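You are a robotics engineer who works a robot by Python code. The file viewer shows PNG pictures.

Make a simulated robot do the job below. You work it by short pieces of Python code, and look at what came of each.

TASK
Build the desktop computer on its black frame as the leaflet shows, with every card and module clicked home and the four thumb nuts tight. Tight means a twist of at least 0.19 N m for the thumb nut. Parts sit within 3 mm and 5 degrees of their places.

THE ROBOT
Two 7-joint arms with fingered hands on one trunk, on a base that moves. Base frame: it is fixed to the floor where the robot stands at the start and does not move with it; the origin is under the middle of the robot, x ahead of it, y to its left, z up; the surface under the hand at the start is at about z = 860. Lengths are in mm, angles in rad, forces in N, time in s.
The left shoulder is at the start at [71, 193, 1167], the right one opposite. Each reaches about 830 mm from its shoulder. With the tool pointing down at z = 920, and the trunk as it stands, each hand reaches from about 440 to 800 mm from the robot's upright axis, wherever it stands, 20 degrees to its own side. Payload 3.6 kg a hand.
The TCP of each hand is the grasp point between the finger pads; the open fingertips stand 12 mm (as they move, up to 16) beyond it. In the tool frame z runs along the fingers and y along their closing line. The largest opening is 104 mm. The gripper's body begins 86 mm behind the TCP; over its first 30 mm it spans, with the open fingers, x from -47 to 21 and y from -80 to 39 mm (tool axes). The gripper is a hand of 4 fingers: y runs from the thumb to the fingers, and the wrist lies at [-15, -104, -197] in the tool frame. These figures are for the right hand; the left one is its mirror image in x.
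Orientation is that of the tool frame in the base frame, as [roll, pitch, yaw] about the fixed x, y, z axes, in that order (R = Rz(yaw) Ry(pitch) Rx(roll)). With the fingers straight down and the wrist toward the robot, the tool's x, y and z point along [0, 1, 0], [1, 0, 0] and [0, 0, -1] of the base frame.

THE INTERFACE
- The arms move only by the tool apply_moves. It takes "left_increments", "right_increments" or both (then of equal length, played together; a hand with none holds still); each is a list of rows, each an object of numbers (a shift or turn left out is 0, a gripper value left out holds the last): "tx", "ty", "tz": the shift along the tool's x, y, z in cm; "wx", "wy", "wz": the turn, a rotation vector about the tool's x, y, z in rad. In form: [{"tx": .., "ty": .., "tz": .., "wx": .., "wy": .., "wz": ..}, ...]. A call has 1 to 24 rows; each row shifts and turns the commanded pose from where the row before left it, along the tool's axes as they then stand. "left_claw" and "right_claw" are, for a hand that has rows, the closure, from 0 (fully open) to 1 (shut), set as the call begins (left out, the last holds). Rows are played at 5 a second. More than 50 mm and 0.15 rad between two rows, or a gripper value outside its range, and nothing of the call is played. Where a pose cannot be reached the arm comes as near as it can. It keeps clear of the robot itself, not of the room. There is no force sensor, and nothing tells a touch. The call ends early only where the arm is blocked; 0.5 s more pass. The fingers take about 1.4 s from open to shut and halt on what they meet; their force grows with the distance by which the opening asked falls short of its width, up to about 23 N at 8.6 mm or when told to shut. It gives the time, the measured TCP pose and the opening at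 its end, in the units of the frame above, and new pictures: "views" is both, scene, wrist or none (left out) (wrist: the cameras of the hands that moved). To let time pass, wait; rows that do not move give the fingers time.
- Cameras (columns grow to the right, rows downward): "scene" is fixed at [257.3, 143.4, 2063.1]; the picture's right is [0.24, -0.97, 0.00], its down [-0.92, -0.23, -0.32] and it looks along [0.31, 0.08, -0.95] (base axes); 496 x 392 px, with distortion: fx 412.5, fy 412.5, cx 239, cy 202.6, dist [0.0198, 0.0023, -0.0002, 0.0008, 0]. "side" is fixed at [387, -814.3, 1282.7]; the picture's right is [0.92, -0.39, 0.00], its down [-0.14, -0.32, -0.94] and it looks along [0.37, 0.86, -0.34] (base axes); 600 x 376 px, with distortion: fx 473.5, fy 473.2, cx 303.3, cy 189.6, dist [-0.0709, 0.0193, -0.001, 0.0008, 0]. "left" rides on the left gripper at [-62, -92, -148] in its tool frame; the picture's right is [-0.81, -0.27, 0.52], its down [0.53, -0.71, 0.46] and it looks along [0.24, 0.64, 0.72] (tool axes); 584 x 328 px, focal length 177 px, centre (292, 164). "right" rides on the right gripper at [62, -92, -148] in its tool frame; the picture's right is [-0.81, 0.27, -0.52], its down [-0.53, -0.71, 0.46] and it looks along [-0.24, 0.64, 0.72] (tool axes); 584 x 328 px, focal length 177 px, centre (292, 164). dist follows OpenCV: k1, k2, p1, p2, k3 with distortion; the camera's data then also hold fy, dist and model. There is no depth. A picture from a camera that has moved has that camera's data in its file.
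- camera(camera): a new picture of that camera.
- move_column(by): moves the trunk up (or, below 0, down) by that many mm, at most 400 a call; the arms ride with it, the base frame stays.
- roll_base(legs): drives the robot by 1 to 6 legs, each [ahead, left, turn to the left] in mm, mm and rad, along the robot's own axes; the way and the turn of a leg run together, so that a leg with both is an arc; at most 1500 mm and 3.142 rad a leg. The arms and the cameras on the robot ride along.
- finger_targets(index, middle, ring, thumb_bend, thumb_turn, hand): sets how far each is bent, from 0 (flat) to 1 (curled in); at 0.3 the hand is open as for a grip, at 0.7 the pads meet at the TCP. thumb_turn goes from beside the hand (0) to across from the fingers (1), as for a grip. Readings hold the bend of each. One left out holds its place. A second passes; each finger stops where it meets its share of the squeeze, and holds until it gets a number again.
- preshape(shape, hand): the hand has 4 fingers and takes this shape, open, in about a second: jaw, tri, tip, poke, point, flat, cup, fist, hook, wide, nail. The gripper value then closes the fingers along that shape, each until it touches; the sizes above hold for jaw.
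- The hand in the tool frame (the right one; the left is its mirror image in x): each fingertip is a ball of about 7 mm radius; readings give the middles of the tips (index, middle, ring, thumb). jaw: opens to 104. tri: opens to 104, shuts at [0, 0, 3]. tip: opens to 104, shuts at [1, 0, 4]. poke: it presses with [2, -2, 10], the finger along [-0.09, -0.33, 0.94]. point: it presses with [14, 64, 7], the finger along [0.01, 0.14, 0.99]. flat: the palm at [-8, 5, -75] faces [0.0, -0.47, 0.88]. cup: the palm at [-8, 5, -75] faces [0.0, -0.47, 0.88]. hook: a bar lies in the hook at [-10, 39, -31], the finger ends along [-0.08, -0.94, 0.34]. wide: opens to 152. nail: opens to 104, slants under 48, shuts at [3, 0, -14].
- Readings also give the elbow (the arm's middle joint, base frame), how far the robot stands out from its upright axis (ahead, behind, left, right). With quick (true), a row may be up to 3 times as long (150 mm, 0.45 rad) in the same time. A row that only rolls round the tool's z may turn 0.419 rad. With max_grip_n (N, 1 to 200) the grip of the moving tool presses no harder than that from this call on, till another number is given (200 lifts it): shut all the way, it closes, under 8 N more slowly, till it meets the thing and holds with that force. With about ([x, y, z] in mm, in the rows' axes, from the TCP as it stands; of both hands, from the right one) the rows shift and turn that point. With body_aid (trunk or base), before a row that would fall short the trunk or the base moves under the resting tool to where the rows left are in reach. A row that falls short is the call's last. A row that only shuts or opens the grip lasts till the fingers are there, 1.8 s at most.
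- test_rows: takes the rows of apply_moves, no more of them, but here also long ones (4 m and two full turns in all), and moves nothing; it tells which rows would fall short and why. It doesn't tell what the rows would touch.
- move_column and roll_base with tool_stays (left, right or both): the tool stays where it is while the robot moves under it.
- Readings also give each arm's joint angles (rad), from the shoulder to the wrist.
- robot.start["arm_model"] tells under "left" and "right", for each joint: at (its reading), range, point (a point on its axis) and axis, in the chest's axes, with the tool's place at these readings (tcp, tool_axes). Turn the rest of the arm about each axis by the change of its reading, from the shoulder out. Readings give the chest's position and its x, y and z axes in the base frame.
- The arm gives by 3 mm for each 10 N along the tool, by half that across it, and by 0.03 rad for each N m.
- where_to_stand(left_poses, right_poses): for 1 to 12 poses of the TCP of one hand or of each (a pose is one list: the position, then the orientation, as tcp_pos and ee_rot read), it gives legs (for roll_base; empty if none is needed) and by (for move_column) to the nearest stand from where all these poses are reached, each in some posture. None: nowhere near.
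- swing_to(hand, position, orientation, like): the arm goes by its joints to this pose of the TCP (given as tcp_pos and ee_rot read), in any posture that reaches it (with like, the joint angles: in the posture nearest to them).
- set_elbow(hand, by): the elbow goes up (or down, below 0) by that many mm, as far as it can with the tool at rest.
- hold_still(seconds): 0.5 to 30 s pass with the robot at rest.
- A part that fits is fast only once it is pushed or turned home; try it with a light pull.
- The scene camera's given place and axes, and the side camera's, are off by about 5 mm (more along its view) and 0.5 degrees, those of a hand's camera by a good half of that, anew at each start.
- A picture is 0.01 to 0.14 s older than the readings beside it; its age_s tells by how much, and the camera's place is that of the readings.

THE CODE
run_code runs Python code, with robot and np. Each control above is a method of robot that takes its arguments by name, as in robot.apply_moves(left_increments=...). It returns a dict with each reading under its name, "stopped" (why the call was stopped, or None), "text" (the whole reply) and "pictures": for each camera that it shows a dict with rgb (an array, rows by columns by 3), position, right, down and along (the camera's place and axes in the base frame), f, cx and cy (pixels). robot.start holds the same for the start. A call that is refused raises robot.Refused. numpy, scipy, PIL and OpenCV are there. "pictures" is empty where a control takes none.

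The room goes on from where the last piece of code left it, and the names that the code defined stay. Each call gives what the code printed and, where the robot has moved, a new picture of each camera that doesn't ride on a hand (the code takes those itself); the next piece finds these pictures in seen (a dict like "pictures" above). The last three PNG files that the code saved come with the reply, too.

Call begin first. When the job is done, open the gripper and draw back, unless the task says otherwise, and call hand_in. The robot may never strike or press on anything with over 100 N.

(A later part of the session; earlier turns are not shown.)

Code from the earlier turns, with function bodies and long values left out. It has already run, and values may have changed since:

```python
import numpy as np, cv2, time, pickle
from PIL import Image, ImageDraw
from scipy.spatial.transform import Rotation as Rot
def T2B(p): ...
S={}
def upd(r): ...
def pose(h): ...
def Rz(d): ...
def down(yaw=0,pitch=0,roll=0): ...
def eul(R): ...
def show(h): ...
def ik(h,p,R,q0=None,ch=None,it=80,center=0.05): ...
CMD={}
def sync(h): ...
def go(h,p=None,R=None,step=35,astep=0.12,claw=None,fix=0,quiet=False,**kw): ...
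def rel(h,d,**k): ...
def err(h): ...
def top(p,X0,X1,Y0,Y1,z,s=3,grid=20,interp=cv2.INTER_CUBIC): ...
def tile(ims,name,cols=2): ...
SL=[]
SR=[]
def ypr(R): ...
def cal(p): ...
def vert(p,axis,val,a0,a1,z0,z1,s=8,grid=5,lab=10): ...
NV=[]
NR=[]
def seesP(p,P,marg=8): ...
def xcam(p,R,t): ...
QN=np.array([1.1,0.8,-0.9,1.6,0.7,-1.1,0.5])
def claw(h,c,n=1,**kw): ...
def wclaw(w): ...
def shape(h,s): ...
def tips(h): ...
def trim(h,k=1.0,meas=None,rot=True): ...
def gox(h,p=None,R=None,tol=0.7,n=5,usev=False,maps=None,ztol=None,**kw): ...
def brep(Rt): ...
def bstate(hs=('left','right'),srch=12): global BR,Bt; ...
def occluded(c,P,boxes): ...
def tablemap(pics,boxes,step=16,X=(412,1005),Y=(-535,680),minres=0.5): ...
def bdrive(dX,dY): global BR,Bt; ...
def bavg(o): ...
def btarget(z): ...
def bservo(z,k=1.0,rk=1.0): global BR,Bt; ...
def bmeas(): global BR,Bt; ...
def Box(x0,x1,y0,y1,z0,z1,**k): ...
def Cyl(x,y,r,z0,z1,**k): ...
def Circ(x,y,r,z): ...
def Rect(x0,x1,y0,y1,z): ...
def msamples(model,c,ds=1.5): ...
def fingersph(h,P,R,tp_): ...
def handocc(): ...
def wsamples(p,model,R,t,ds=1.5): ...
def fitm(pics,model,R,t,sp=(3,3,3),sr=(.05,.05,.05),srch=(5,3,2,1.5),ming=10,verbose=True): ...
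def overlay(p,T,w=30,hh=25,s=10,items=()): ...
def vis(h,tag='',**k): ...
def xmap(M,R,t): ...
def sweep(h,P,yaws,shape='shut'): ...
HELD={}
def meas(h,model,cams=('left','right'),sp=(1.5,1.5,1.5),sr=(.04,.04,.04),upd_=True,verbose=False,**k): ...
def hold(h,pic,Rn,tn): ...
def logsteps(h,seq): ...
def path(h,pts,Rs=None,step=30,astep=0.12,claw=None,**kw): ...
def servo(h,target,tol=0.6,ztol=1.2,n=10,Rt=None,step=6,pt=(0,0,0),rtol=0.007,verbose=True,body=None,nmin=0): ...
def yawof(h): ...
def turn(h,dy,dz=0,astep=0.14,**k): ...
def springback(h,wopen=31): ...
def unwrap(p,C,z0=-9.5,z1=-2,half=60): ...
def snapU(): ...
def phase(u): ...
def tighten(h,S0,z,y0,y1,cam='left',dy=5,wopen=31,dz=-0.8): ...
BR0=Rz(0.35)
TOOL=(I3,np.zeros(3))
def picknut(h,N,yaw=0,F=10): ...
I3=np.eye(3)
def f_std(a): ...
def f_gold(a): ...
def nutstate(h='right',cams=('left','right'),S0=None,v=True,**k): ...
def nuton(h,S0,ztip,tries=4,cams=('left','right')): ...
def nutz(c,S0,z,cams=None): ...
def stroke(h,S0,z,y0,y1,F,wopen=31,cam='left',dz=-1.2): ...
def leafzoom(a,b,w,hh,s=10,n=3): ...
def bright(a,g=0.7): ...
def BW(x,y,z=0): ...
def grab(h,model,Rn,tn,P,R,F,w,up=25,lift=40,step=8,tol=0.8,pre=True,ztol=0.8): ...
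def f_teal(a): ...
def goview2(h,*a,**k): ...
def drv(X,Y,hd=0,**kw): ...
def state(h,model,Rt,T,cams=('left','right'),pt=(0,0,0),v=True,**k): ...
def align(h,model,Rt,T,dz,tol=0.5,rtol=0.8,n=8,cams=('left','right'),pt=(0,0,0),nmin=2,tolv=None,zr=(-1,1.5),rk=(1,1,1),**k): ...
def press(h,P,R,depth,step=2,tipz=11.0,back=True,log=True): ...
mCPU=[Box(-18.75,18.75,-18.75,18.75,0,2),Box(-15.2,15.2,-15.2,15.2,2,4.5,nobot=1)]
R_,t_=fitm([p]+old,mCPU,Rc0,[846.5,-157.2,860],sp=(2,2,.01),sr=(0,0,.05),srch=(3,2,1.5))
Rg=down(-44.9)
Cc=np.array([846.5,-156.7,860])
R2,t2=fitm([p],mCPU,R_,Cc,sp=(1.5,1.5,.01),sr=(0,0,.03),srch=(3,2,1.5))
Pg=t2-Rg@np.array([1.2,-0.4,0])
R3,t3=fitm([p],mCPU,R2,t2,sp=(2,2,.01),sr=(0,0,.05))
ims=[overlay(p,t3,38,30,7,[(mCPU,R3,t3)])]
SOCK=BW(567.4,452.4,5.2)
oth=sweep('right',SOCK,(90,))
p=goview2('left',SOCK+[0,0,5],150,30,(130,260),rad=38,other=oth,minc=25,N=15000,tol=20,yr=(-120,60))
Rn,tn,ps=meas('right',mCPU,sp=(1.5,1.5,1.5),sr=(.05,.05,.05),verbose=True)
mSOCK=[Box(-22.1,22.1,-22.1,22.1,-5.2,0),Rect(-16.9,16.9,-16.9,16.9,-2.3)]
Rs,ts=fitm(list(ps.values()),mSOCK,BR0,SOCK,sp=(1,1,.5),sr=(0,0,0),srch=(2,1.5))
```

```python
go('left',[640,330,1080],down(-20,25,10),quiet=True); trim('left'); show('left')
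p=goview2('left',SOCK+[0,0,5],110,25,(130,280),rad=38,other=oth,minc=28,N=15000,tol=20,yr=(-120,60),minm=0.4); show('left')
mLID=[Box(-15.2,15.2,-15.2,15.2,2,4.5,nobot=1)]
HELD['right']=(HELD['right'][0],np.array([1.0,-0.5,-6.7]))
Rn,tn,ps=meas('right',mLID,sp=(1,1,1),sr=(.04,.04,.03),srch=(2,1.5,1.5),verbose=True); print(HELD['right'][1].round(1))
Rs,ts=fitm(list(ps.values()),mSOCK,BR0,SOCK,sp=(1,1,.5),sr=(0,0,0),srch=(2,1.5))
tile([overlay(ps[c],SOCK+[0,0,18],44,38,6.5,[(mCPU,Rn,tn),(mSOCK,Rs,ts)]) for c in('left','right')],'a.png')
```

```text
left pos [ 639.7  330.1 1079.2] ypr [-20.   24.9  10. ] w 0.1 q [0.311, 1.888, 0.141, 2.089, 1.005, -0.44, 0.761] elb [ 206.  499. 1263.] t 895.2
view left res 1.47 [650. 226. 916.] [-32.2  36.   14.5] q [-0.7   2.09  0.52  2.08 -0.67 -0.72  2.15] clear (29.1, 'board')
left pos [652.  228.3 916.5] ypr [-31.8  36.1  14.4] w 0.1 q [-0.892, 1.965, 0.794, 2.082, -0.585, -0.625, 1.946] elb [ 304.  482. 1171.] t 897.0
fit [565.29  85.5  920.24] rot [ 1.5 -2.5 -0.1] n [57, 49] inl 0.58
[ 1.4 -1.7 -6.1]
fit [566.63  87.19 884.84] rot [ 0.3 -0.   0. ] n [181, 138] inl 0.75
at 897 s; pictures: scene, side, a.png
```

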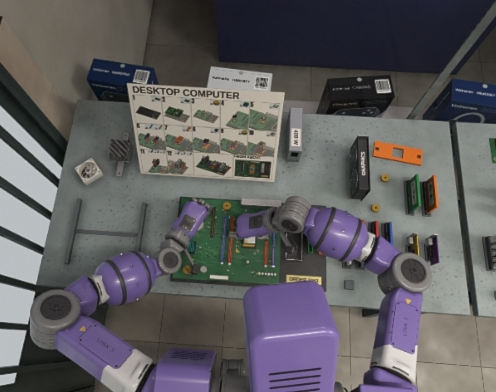

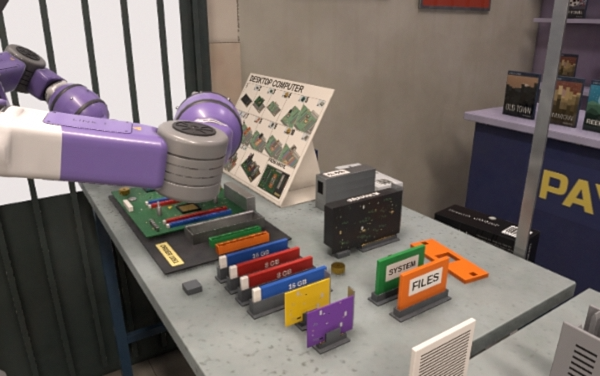

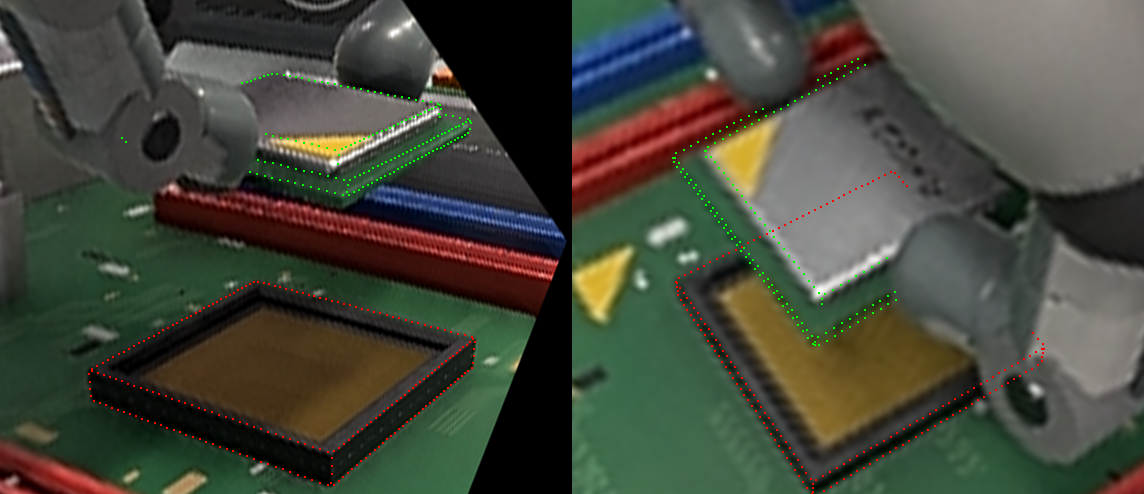

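```python
SOCK=np.array([566.65,87.2,884.85])
mLID=[Box(-15.2,15.2,-15.2,15.2,2.8,5,nobot=1)]; mCPU=[Box(-18.75,18.75,-18.75,18.75,0,2.8)]+mLID
HELD['right']=(HELD['right'][0],HELD['right'][1]+[0,0,0.5])
kw=dict(sp=(1,1,1),sr=(.02,.02,.02),srch=(2,1.5,1.5))
Rn,tn,ps,b,rv=align('right',mLID,BR0,SOCK,2.5,tol=0.45,rk=(.3,.3,1),n=10,**kw)
tile([overlay(ps[c],SOCK+[0,0,3],36,24,8,[(mCPU,Rn,tn),(mSOCK,Rs,ts)]) for c in('left','right')],'a.png')
```

```text
align 5 [ 1.4  1.   0.6 -0.3 -2.4 -0.2] [ 0.2  0.1 -0.1 -0.3 -2.1 -0.1]
at 901 s; pictures: scene, side, a.png
```

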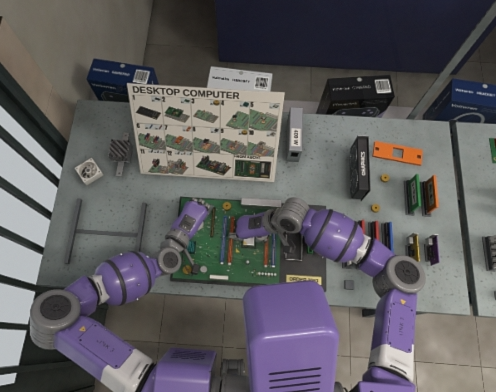

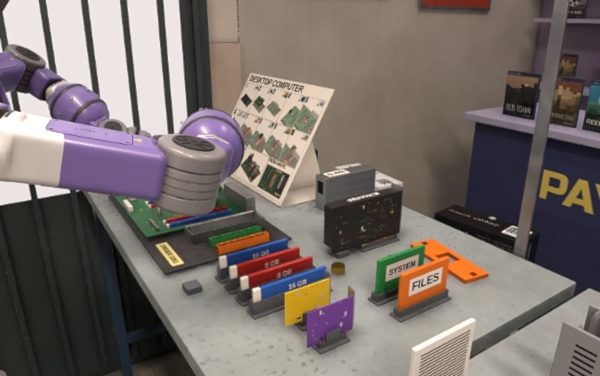

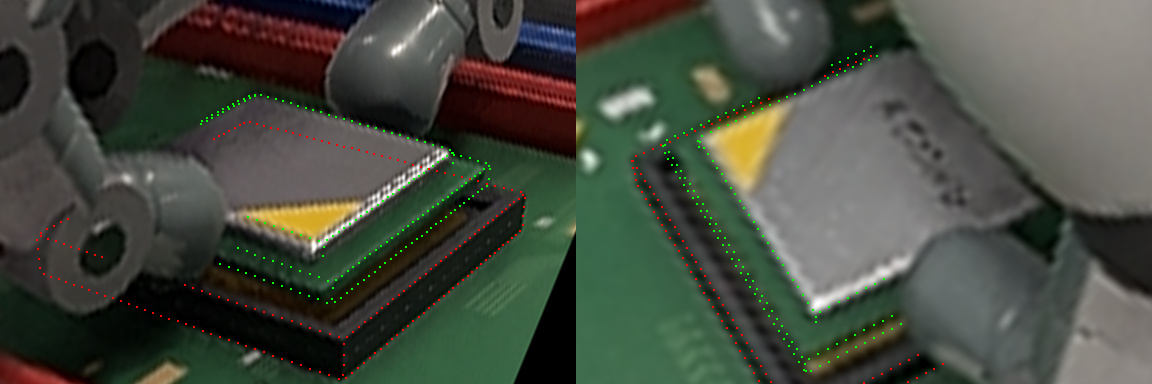

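```python
for i in range(2):
    rel('right',[0,0,-2],step=2,quiet=True); Rn,tn,ps,b,rv=state('right',mLID,BR0,SOCK,**kw)
tile([overlay(ps[c],SOCK+[0,0,3],36,24,8,[(mCPU,Rn,tn)]) for c in('left','right')],'a.png')
```

```text
d [-0.7  0.6  0.1] rot [-1.3 -2.1 -0.8] in tool [ 1.8  0.  -6.1] err [-1.8 -2.8 -0.3] w 30.9
d [ 0.1  0.8 -0.2] rot [-1.7 -2.1 -1.3] in tool [ 2.6 -0.8 -6.4] err [-0.3 -1.9  1.1] w 31.2
at 902 s; pictures: scene, side, a.png
```

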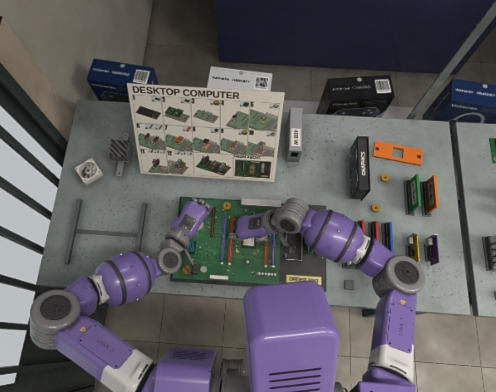

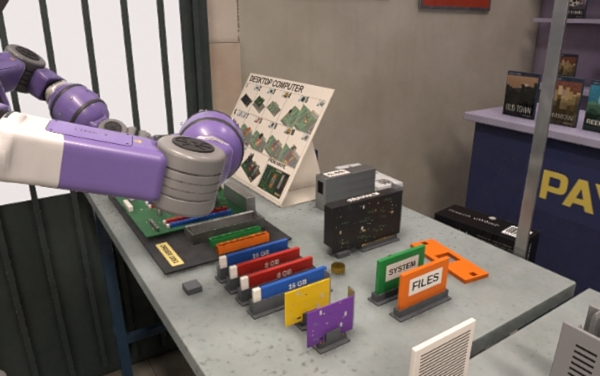

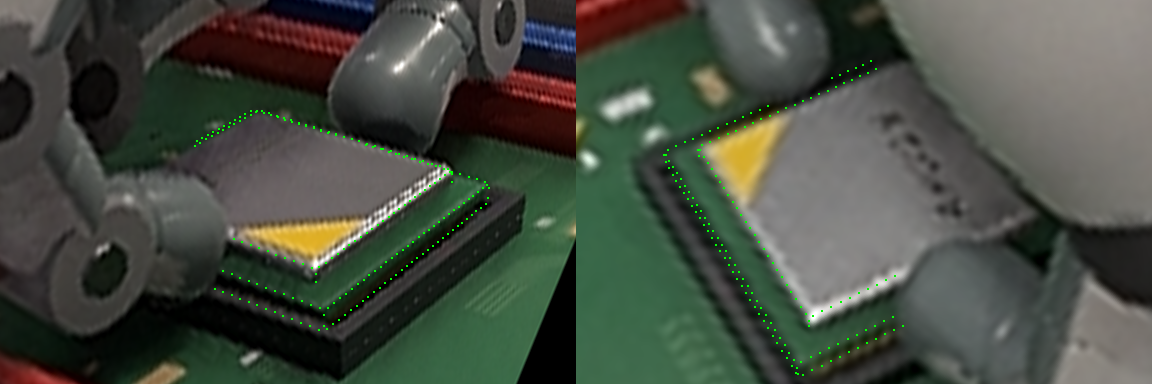

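```python
claw('right',wclaw(43)); rel('right',[0,0,30],step=6,quiet=True)
ps={c:vis(c) for c in('left','right')}
Rn,tn=fitm(list(ps.values()),mLID,BR0,SOCK+[0,0,-2],sp=(1,1,1.5),sr=(.04,.04,.03),srch=(3,2,1.5)); print((tn-SOCK).round(1))
tile([overlay(ps[c],SOCK+[0,0,3],36,24,8,[(mLID,Rn,tn)]) for c in('left','right')],'a.png')
```

```text
fit [566.53  88.04 882.21] rot [-0.2 -1.3 -0.7] n [85, 66] inl 0.79
[-0.1  0.8 -2.6]
at 905 s; pictures: scene, side, a.png
```

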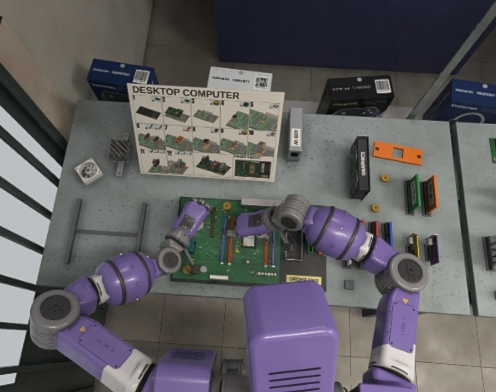

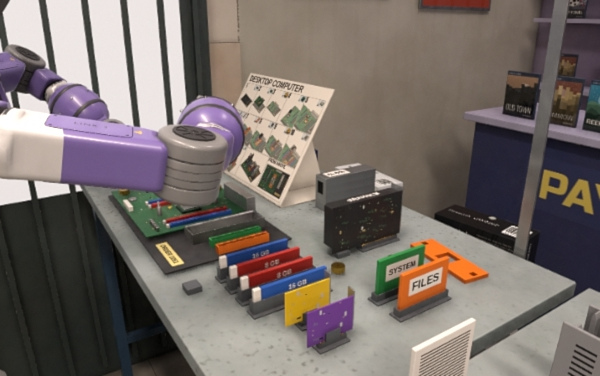

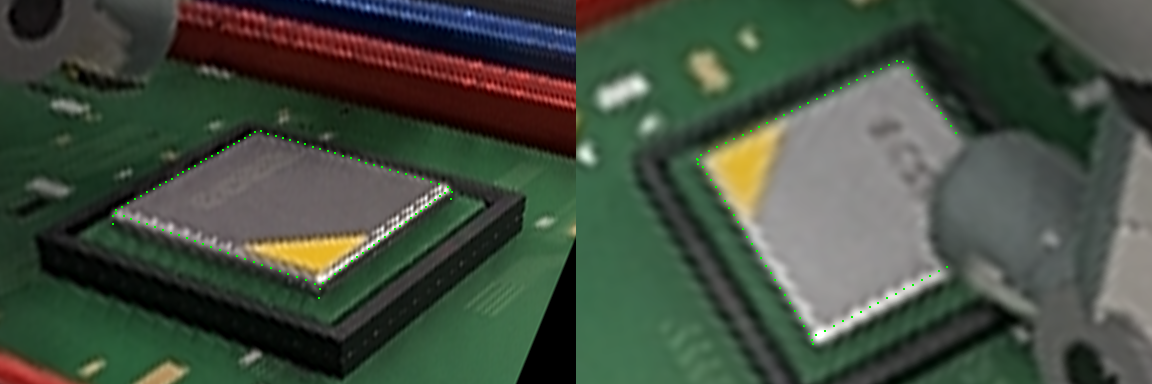

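```python
rel('right',[0,0,25],quiet=True); shape('right','tri'); claw('right',wclaw(6),max_grip_n=10)
press('right',SOCK+[0,0,2.5],down(90),[0,3,6])
ps={c:vis(c) for c in('left','right')}; Rn,tn=fitm(list(ps.values()),mLID,BR0,SOCK+[0,0,-2],sp=(1,1,1.5),sr=(.04,.04,.03),srch=(3,2,1.5)); print((tn-SOCK).round(1))
ims=[top(cal(p),495,675,-345,-185,897,s=4,grid=10) for p in(SR[6],SR[7])]; tile(ims,'a.png')
tile([vert(cal(NR[4]),'y',-199,495,675,850,910,s=7),vert(cal(NR[2]),'y',-199,495,675,850,910,s=7)],'b.png',1)
```

```text
(0, 1.4, 1.4, [4.0, 4.0, 2.7])
(3, 1.3, 4.3, [4.0, 4.0, 2.7])
(6, 1.1, 7.1, [4.0, 4.0, 2.7])
fit [566.58  87.34 882.1 ] rot [ 0.1 -1.4  0.2] n [86, 65] inl 0.72
[-0.1  0.1 -2.8]
at 913 s; pictures: scene, side, a.png, b.png
```

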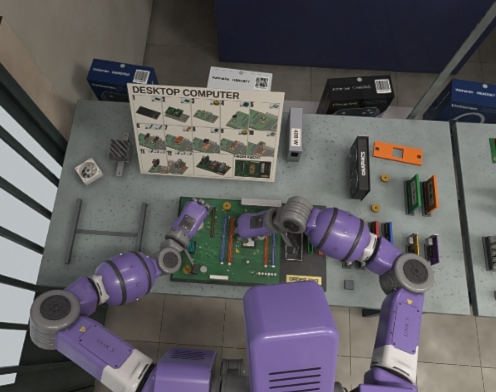

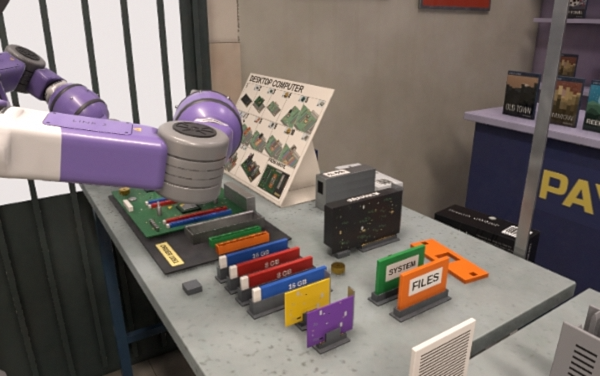

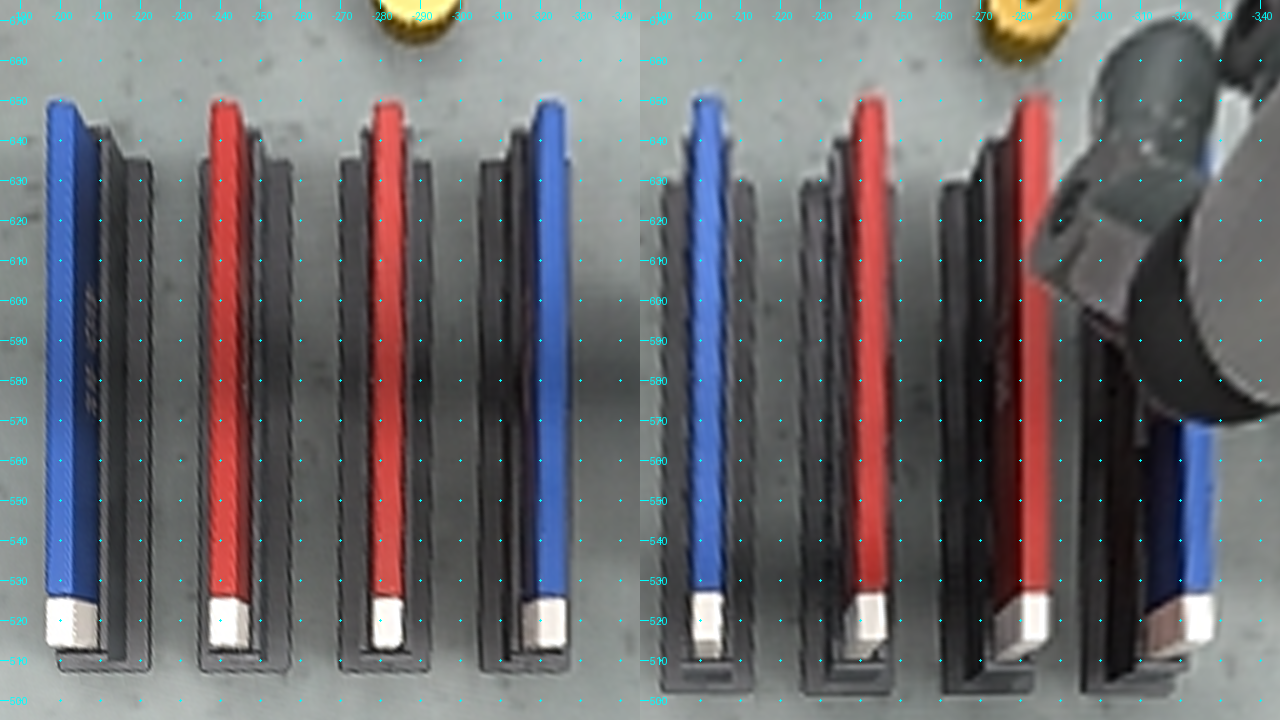

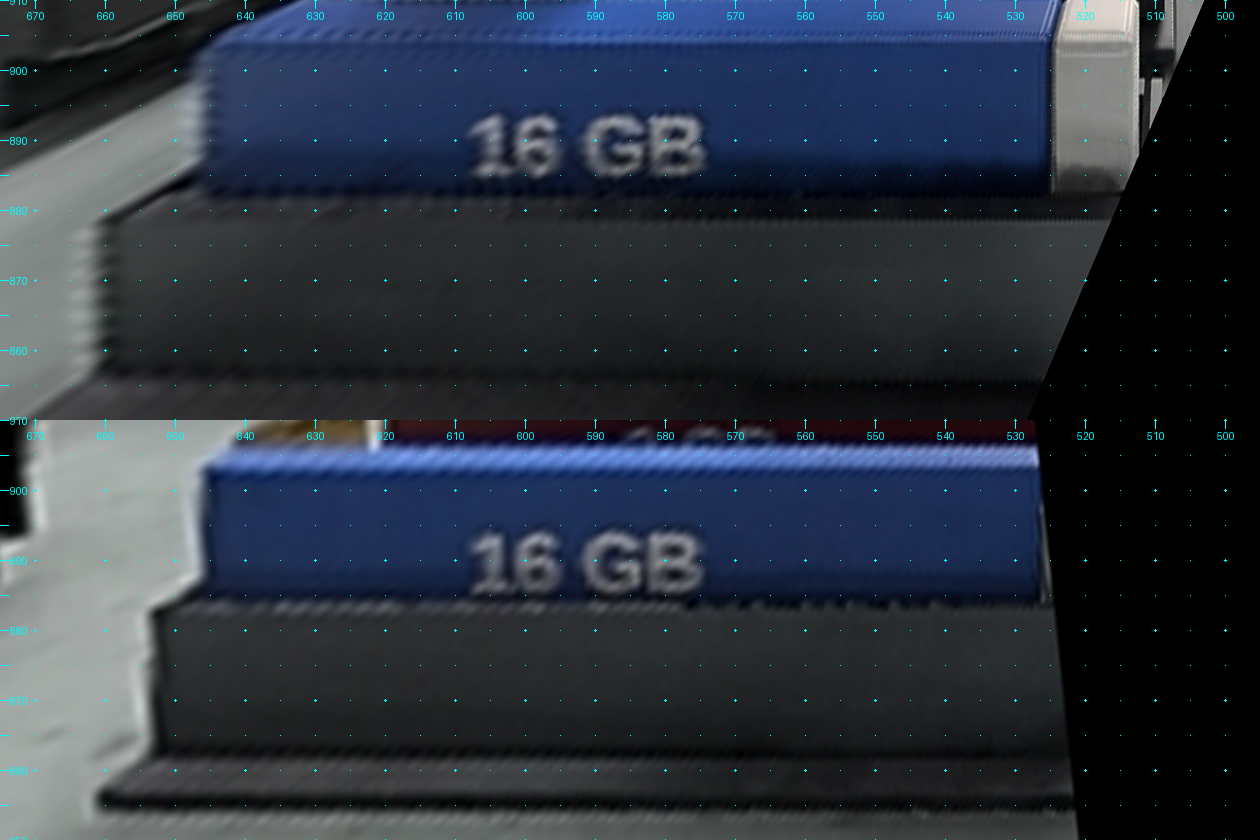

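```python
ims=[top(cal(NV[4]),622,644,368,410,886.3,s=12,grid=5),top(cal(NV[5]),488,510,368,410,886.3,s=12,grid=5),top(cal(NV[1]),622,644,368,410,886.3,s=12,grid=5),
     top(cal(NV[2]),622,644,494,536,886.3,s=12,grid=5),top(cal(NV[4]),488,510,494,536,886.3,s=12,grid=5),top(cal(NV[0]),622,644,494,536,886.3,s=12,grid=5)]
tile(ims,'a.png',3)
mSLOT=[Box(-69.7,69.7,-4.6,4.6,-7.7,0)]
oldb=[dict(cal(q),occ=[]) for q in NV[:6]+SL[:4]]
SLOTB=[]
for y in (526.7,504,400,377.3):
    R_,t_=fitm([q for q in oldb if seesP(q,[567,y,886])],mSLOT,Rz(-0.25),[567.3,y,886.3],sp=(1,1,1),sr=(0,0,.003),srch=(2,1.5,1)); SLOTB.append(t_)
```

```text
fit [567.1  526.79 886.01] rot [-0.2  0.   0. ] n [168, 230, 297, 205, 230] inl 0.79
fit [567.16 504.72 886.31] rot [-0.2 -0.   0. ] n [261, 298, 298, 180, 218, 309] inl 0.88
fit [566.78 400.19 886.16] rot [-0.2 -0.  -0. ] n [257, 124, 306, 208, 163, 309] inl 0.8
fit [567.   377.83 885.48] rot [-0.2 -0.   0. ] n [240, 300, 144, 308] inl 0.76
at 913 s; pictures: a.png
```

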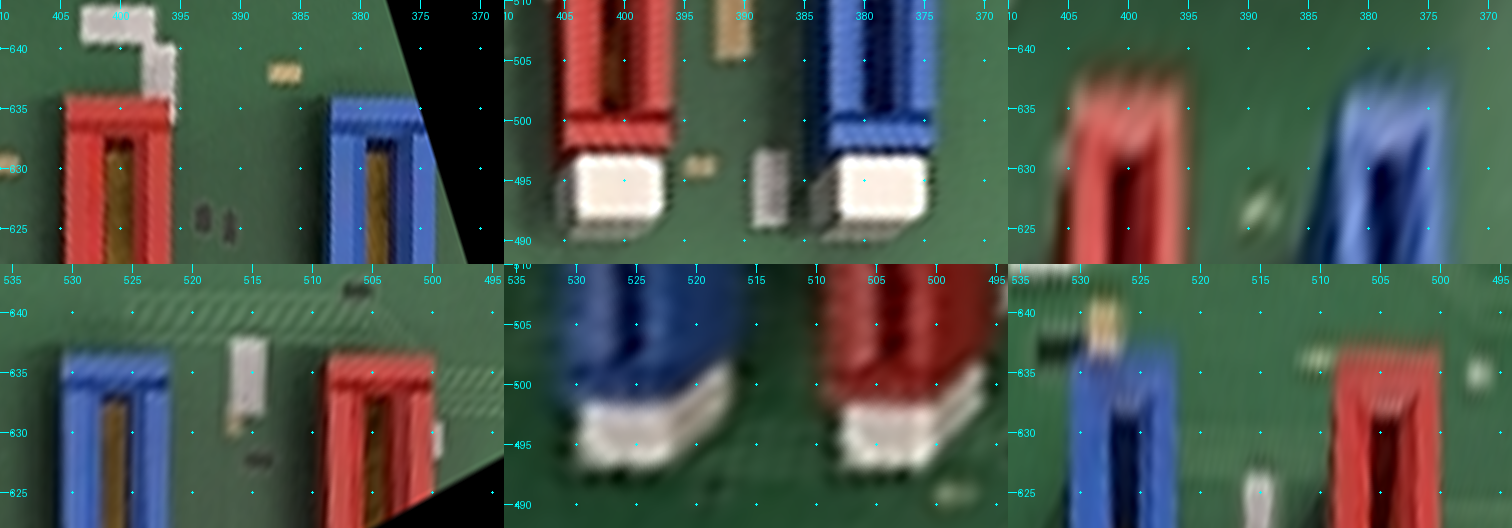

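```python
SLOT=[BW(567.1,526.8,7.6),BW(567.1,504.5,7.6),BW(566.8,400.2,7.6),BW(566.8,377.8,7.6)]; RS=Rz(0.11); print(np.round(SLOT,1))
rel('right',[0,-30,90],quiet=True); go('left',[600,380,1060],down(0,15,0),quiet=True)
upd(robot.move_column(by=100)); sync('left'); sync('right')
def natural(h,q0=QN):
    P,R=pose(h); r_=ik(h,P,R,q0=q0); print(r_['q'].round(2),r_['elbow'].round(0),round(r_['ep'],1))
    upd(robot.swing_to(hand=h,position=[float(x) for x in T2B(P)],orientation=eul(R),like=[float(x) for x in r_['q']])); sync(h); show(h)
natural('left')
drv(115,-50,0)
mRAM=[Box(-66.7,66.7,-3.5,3.5,-17,0,nobot=1),Box(-66.7,-54.7,-3.7,3.7,-17,0.2,nobot=1)]
old=[dict(cal(q),occ=[]) for q in (SR[6],SR[7],NR[3],NR[4])]
RAM=[]
for y in(-202.3,-242.3,-282.3,-322.3):
    RAM.append(fitm(old,mRAM,I3,[580.3,y,903],sp=(2,1,1),sr=(.01,.005,.01),srch=(3,2,1.5)))
go('right',[580,-202,945],down(90),claw=wclaw(22),quiet=True); trim('right'); show('right')
p=vis('right',verbose=True); tile([overlay(q,RAM[0][1],80,45,4,[(mRAM,*RAM[0]),(mRAM,*RAM[1])]) for q in(p,old[1])],'a.png')
```

```text
[[566.2 161.6 887.3]
 [566.3 139.3 887.3]
 [566.7  35.  887.3]
 [566.8  12.6 887.3]]
[ 1.09  1.39 -0.58  1.98  1.08 -1.07  0.59] [ 194.  507. 1246.] 0.0
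left pos [ 599.4  377.8 1160.6] ypr [-0.  14.6 -0.1] w 0.1 q [1.056, 1.377, -0.538, 1.977, 1.082, -1.082, 0.579] elb [ 196.  506. 1242.] t 920.6
base [110.6 -52.6  -0.1]
fit [ 579.57 -201.84  903.62] rot [-0.  -0.1 -0.4] n [265, 274, 156, 241] inl 0.64
fit [ 579.4  -241.66  904.07] rot [-0.   0.2  0.5] n [272, 274, 170, 273] inl 0.68
fit [ 579.32 -281.65  904.  ] rot [-0.1  0.1 -0.2] n [252, 272, 193, 273] inl 0.7
fit [ 579.86 -321.85  903.69] rot [-0.2  0.2 -0.1] n [274, 235, 133, 272] inl 0.69
right pos [ 580.  -202.4  942.6] ypr [89.9  0.  -0.1] w 22.1 q [1.087, 0.726, -0.853, 1.525, 1.574, -1.339, -1.035] elb [ 335. -438. 1120.] t 924.8
loc n 5 / 7 med 0.15 d [ 0.4  0.8  0.3 -0.2  0.4 -1.2]
at 925 s; pictures: scene, side, a.png
```

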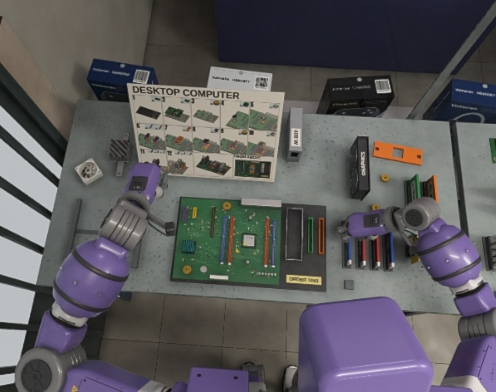

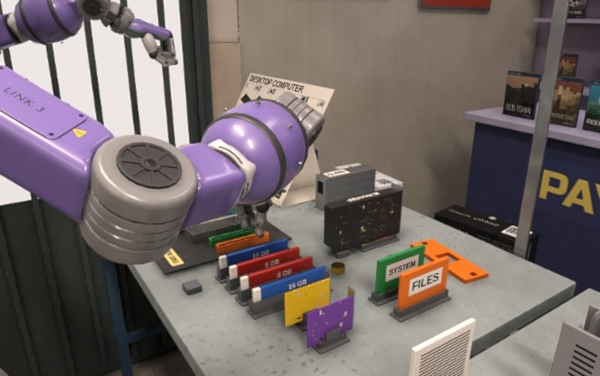

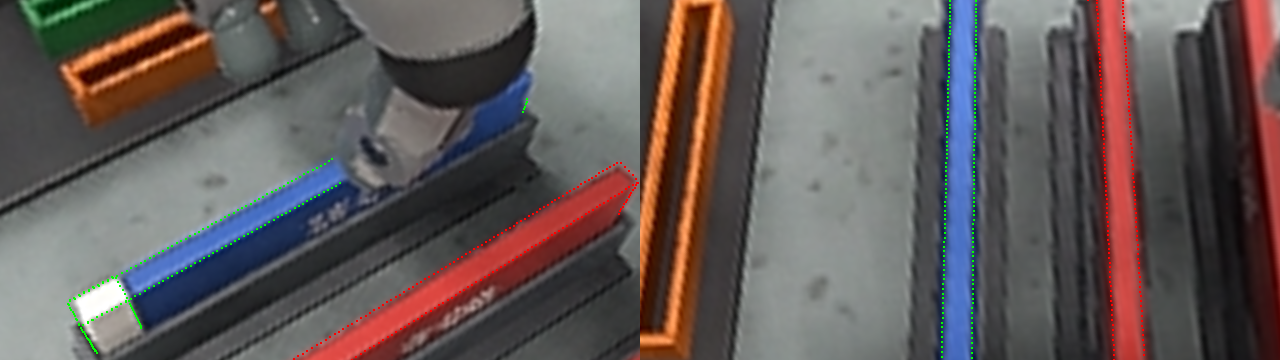

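```python
def pickram(i):
    R_,t_=RAM[i]; t_=np.array([579.5,t_[1],903.8])
    go('right',t_+[0,0,45],down(90),claw=wclaw(22),quiet=True); trim('right',.8)
    Rn,tn,p=grab('right',mRAM,I3,t_,t_+[0,0.7,-1.3],down(90),12,22,up=18,lift=55,step=6,tol=1.0)
    return Rn,tn,p
Rn,tn,p=pickram(0); im0=overlay(p,tn+[0,0,-12],80,45,4,[(mRAM,Rn,tn)])
go('right',[570,0,985],quiet=True); go('right',SLOT[0]+[0,0,60],down(90),quiet=True); trim('right'); show('right')
oth=sweep('right',SLOT[0]+[0,0,30],(90,))
p=goview2('left',SLOT[0]+[-35,0,15],150,15,(150,300),rad=55,other=oth,minc=28,N=15000,tol=20,yr=(-120,60),minm=0.35); show('left')
Rn,tn,ps=meas('right',mRAM,sp=(1.5,1.5,1.5),sr=(.04,.02,.02),verbose=True); print(HELD['right'][1].round(1))
tile([overlay(ps['left'],SLOT[0]+[-25,0,25],70,48,5,[(mRAM,Rn,tn),(mSLOT,RS,SLOT[0])]),overlay(ps['right'],SLOT[0]+[0,0,25],70,48,5,[(mRAM,Rn,tn),(mSLOT,RS,SLOT[0])])],'a.png')
```

```text
servo 6 [-1.7 -0.   1.4] [ 1.7 -0.7  0.2] [0.8 0.5 0.4] rot [ 2.  0. -1.]
w 1.4 [  7.4   6.1   2.6  -9.3   6.2   4.1   0.6 -11.5   3. ]
fit [ 580.34 -201.77  903.8 ] rot [-0.3 -0.1 -0.1] n [146] inl 0.84
in tool [ 0.1 -1.4 -0.9]
fit [ 580.85 -202.46  957.94] rot [-3.   0.6 -1. ] n [145] inl 0.73
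in tool [-0.9 -1.8 -0.7] w 1.1
right pos [564.9 162.7 950.9] ypr [89.9  0.1  0.1] w 0.8 q [1.367, -0.115, -1.26, 1.056, 1.316, -1.065, -0.565] elb [ 420. -184. 1146.] t 938.2
view left res 1.52 [551. 270. 946.] [13.4 63.1 -9.6] q [ 0.57  1.2  -1.34  1.86 -1.34 -1.31  2.49] clear (28.5, 'nut2')
left pos [550.1 268.  948.4] ypr [ 13.8  63.2 -10.1] w 0.1 q [0.415, 1.185, -1.141, 1.874, -1.386, -1.253, 2.471] elb [ 182.  416. 1136.] t 940.5
fit [565.65 159.13 950.66] rot [-2.9 -0.3 -2.1] n [110, 147] inl 0.74
[ 0.5 -1.3  0.4]
at 940 s; pictures: scene, side, a.png
```

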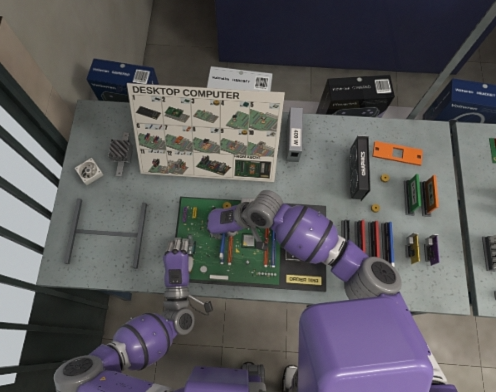

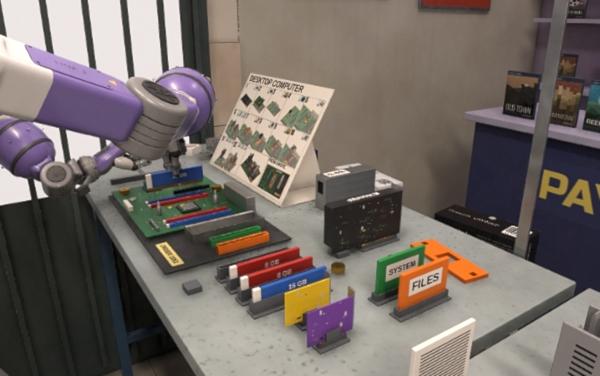

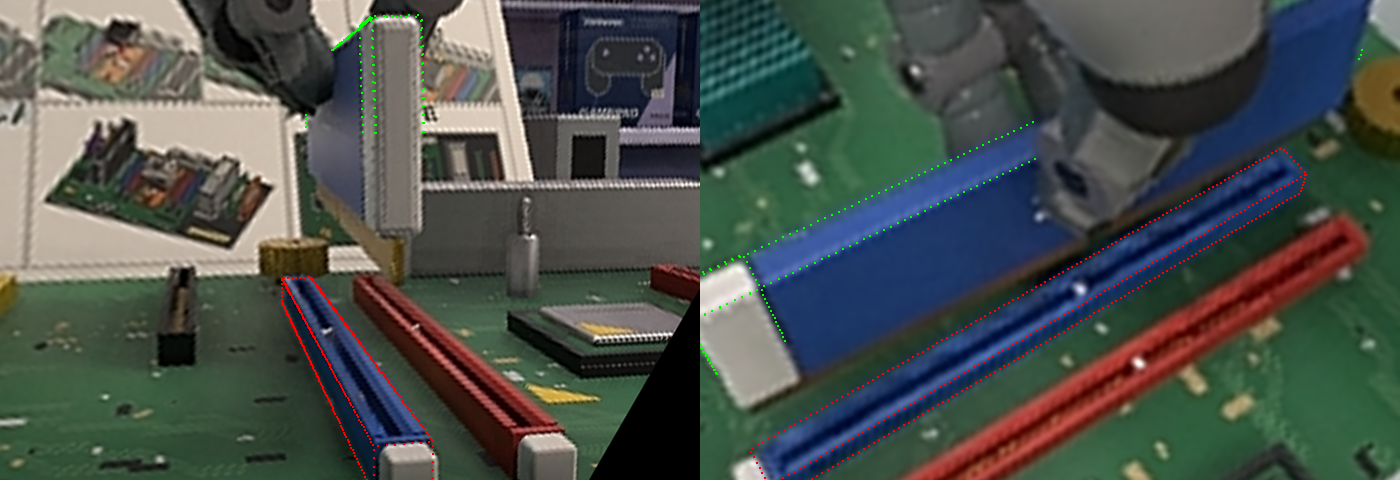

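```python
e_=tn+Rn@[-66.7,0,0]; print(e_)
pb=xcam(ps['left'],Rn,tn); tile([vert(pb,'x',-66.7,-15,15,-48,6,s=10),vert(xcam(ps['right'],Rn,tn),'y',-3.5,-75,75,-48,6,s=6)],'a.png')
```

```text
[499.03808957 162.49794674 950.27502748]
at 940 s; pictures: a.png
```

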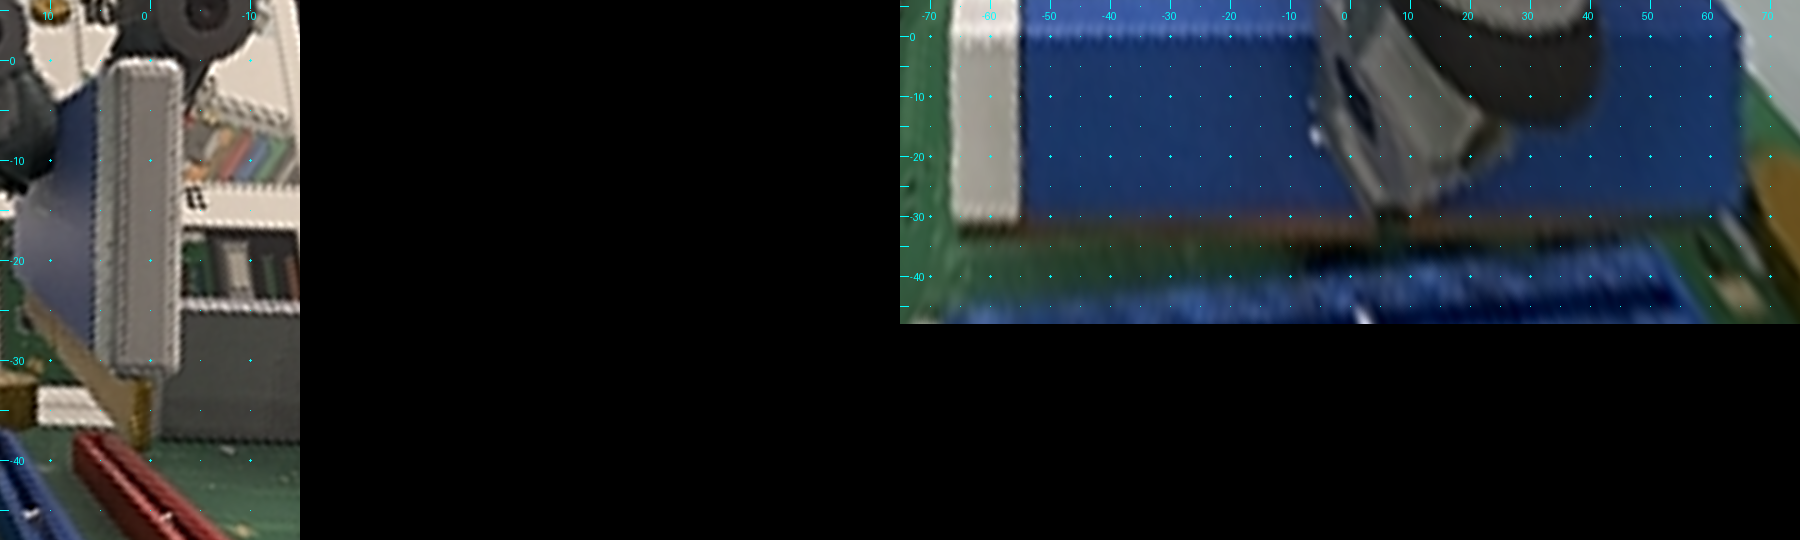

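```python
mRAM=[Box(-54.7,66.4,-3.5,3.5,-31.2,0),Box(-66.7,-54.7,-3.7,3.7,-31.3,0.2),Box(-66,66,-0.8,0.8,-38.7,-31.3,ghost=1)]
kwr=dict(pt=(0,0,-38.7),sp=(1.5,1.5,1.5),sr=(.03,.015,.015),srch=(4,3,2,1.5))
Rn,tn,ps,b,rv=align('right',mRAM,RS,SLOT[0],12,tolv=(2,2),rtol=1.0,n=3,nmin=1,zr=(-3,3),**kwr)
Rn,tn,ps,b,rv=align('right',mRAM,RS,SLOT[0],2.5,tolv=(0.7,0.7),rtol=0.5,rk=(.4,1,1),n=10,**kwr)
def ramview(k,ps,Rn,tn): return [overlay(ps['left'],SLOT[k]+[-55,0,14],34,34,6,[(mRAM,Rn,tn),(mSLOT,RS,SLOT[k])]),overlay(ps['right'],SLOT[k]+[0,0,18],78,41,5,[(mRAM,Rn,tn),(mSLOT,RS,SLOT[k])])]
def hcat(ims,name):
    o=Image.new('RGB',(sum(i.width for i in ims),max(i.height for i in ims))); x=0
    for i in ims: o.paste(i,(x,0)); x+=i.width
    o.save(name)
hcat(ramview(0,ps,Rn,tn),'a.png')
```

```text
align 3 [-0.6 -1.3 -1.  -0.2  0.3 -1.3] [ 1.5  1.  -0.6  0.1 -0.2  0.5]
align 11 [ 0.2 -0.9 -0.8  3.3  0.9  0.4] [ 1.2 -1.8  0.8  0.9  0.5  0.1]
at 950 s; pictures: scene, side, a.png
```

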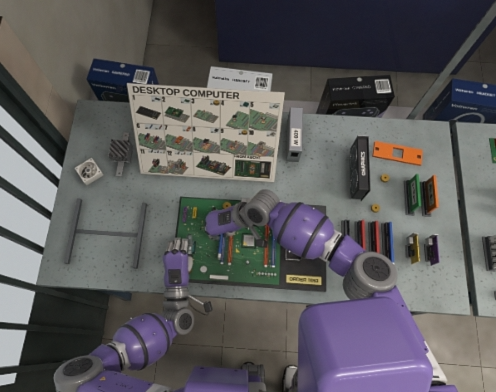

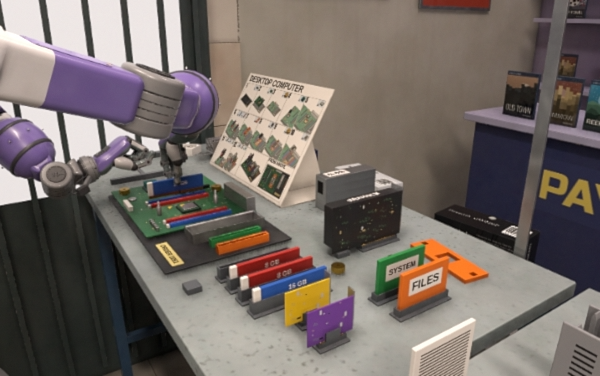

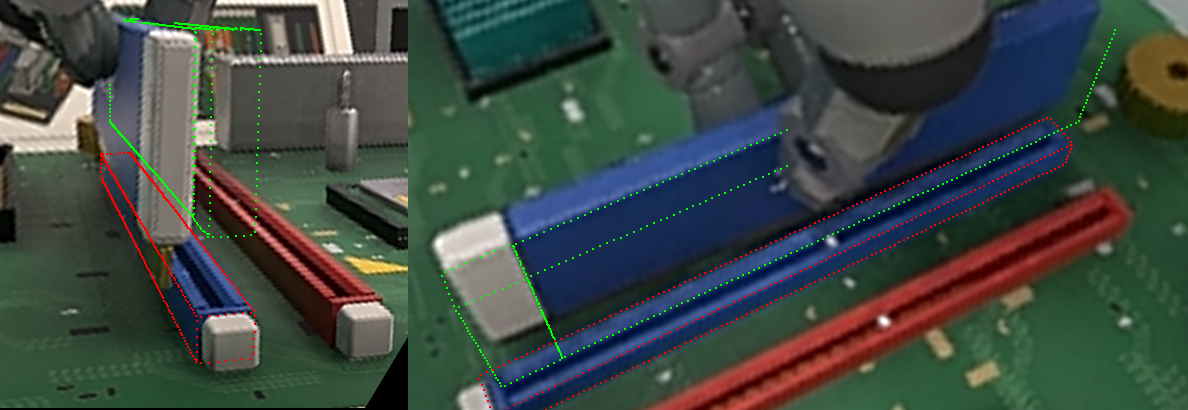

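```python
rel('right',[0,0,10],step=5,quiet=True)
HELD['right']=(down(89.9).T@Rot.from_euler('ZYX',[-2.9,-0.3,-2.1],degrees=True).as_matrix(),np.array([0.5,-1.3,0.4]))
mRAM=[Box(-54.7,66.4,-3.5,3.5,-31.2,0,nobot=1),Box(-66.7,-54.7,-3.7,3.7,-31.3,0.2),Box(-66,66,-0.8,0.8,-38.7,-31.3,ghost=1)]
Rn,tn,ps=meas('right',mRAM,sp=(1.5,1.5,1.5),sr=(.04,.02,.02),srch=(4,3,2,1.5),verbose=True); print(HELD['right'][1].round(1),ypr(CMD['right'][1]),S['right_fingertips'])
hcat(ramview(0,ps,Rn,tn),'a.png')
```

```text
fit [566.78 167.85 939.56] rot [ 1.2  0.8 -1.8] n [141, 185] inl 0.67
[-0.3 -1.6 -0.9] [95.7  1.2 -0.6] [[9.1, 6.8, 3.9], [-9.9, 4.3, 3.0], [-24.2, -4.3, -66.4], [-1.0, -12.1, 3.6]]
at 950 s; pictures: scene, side, a.png
```

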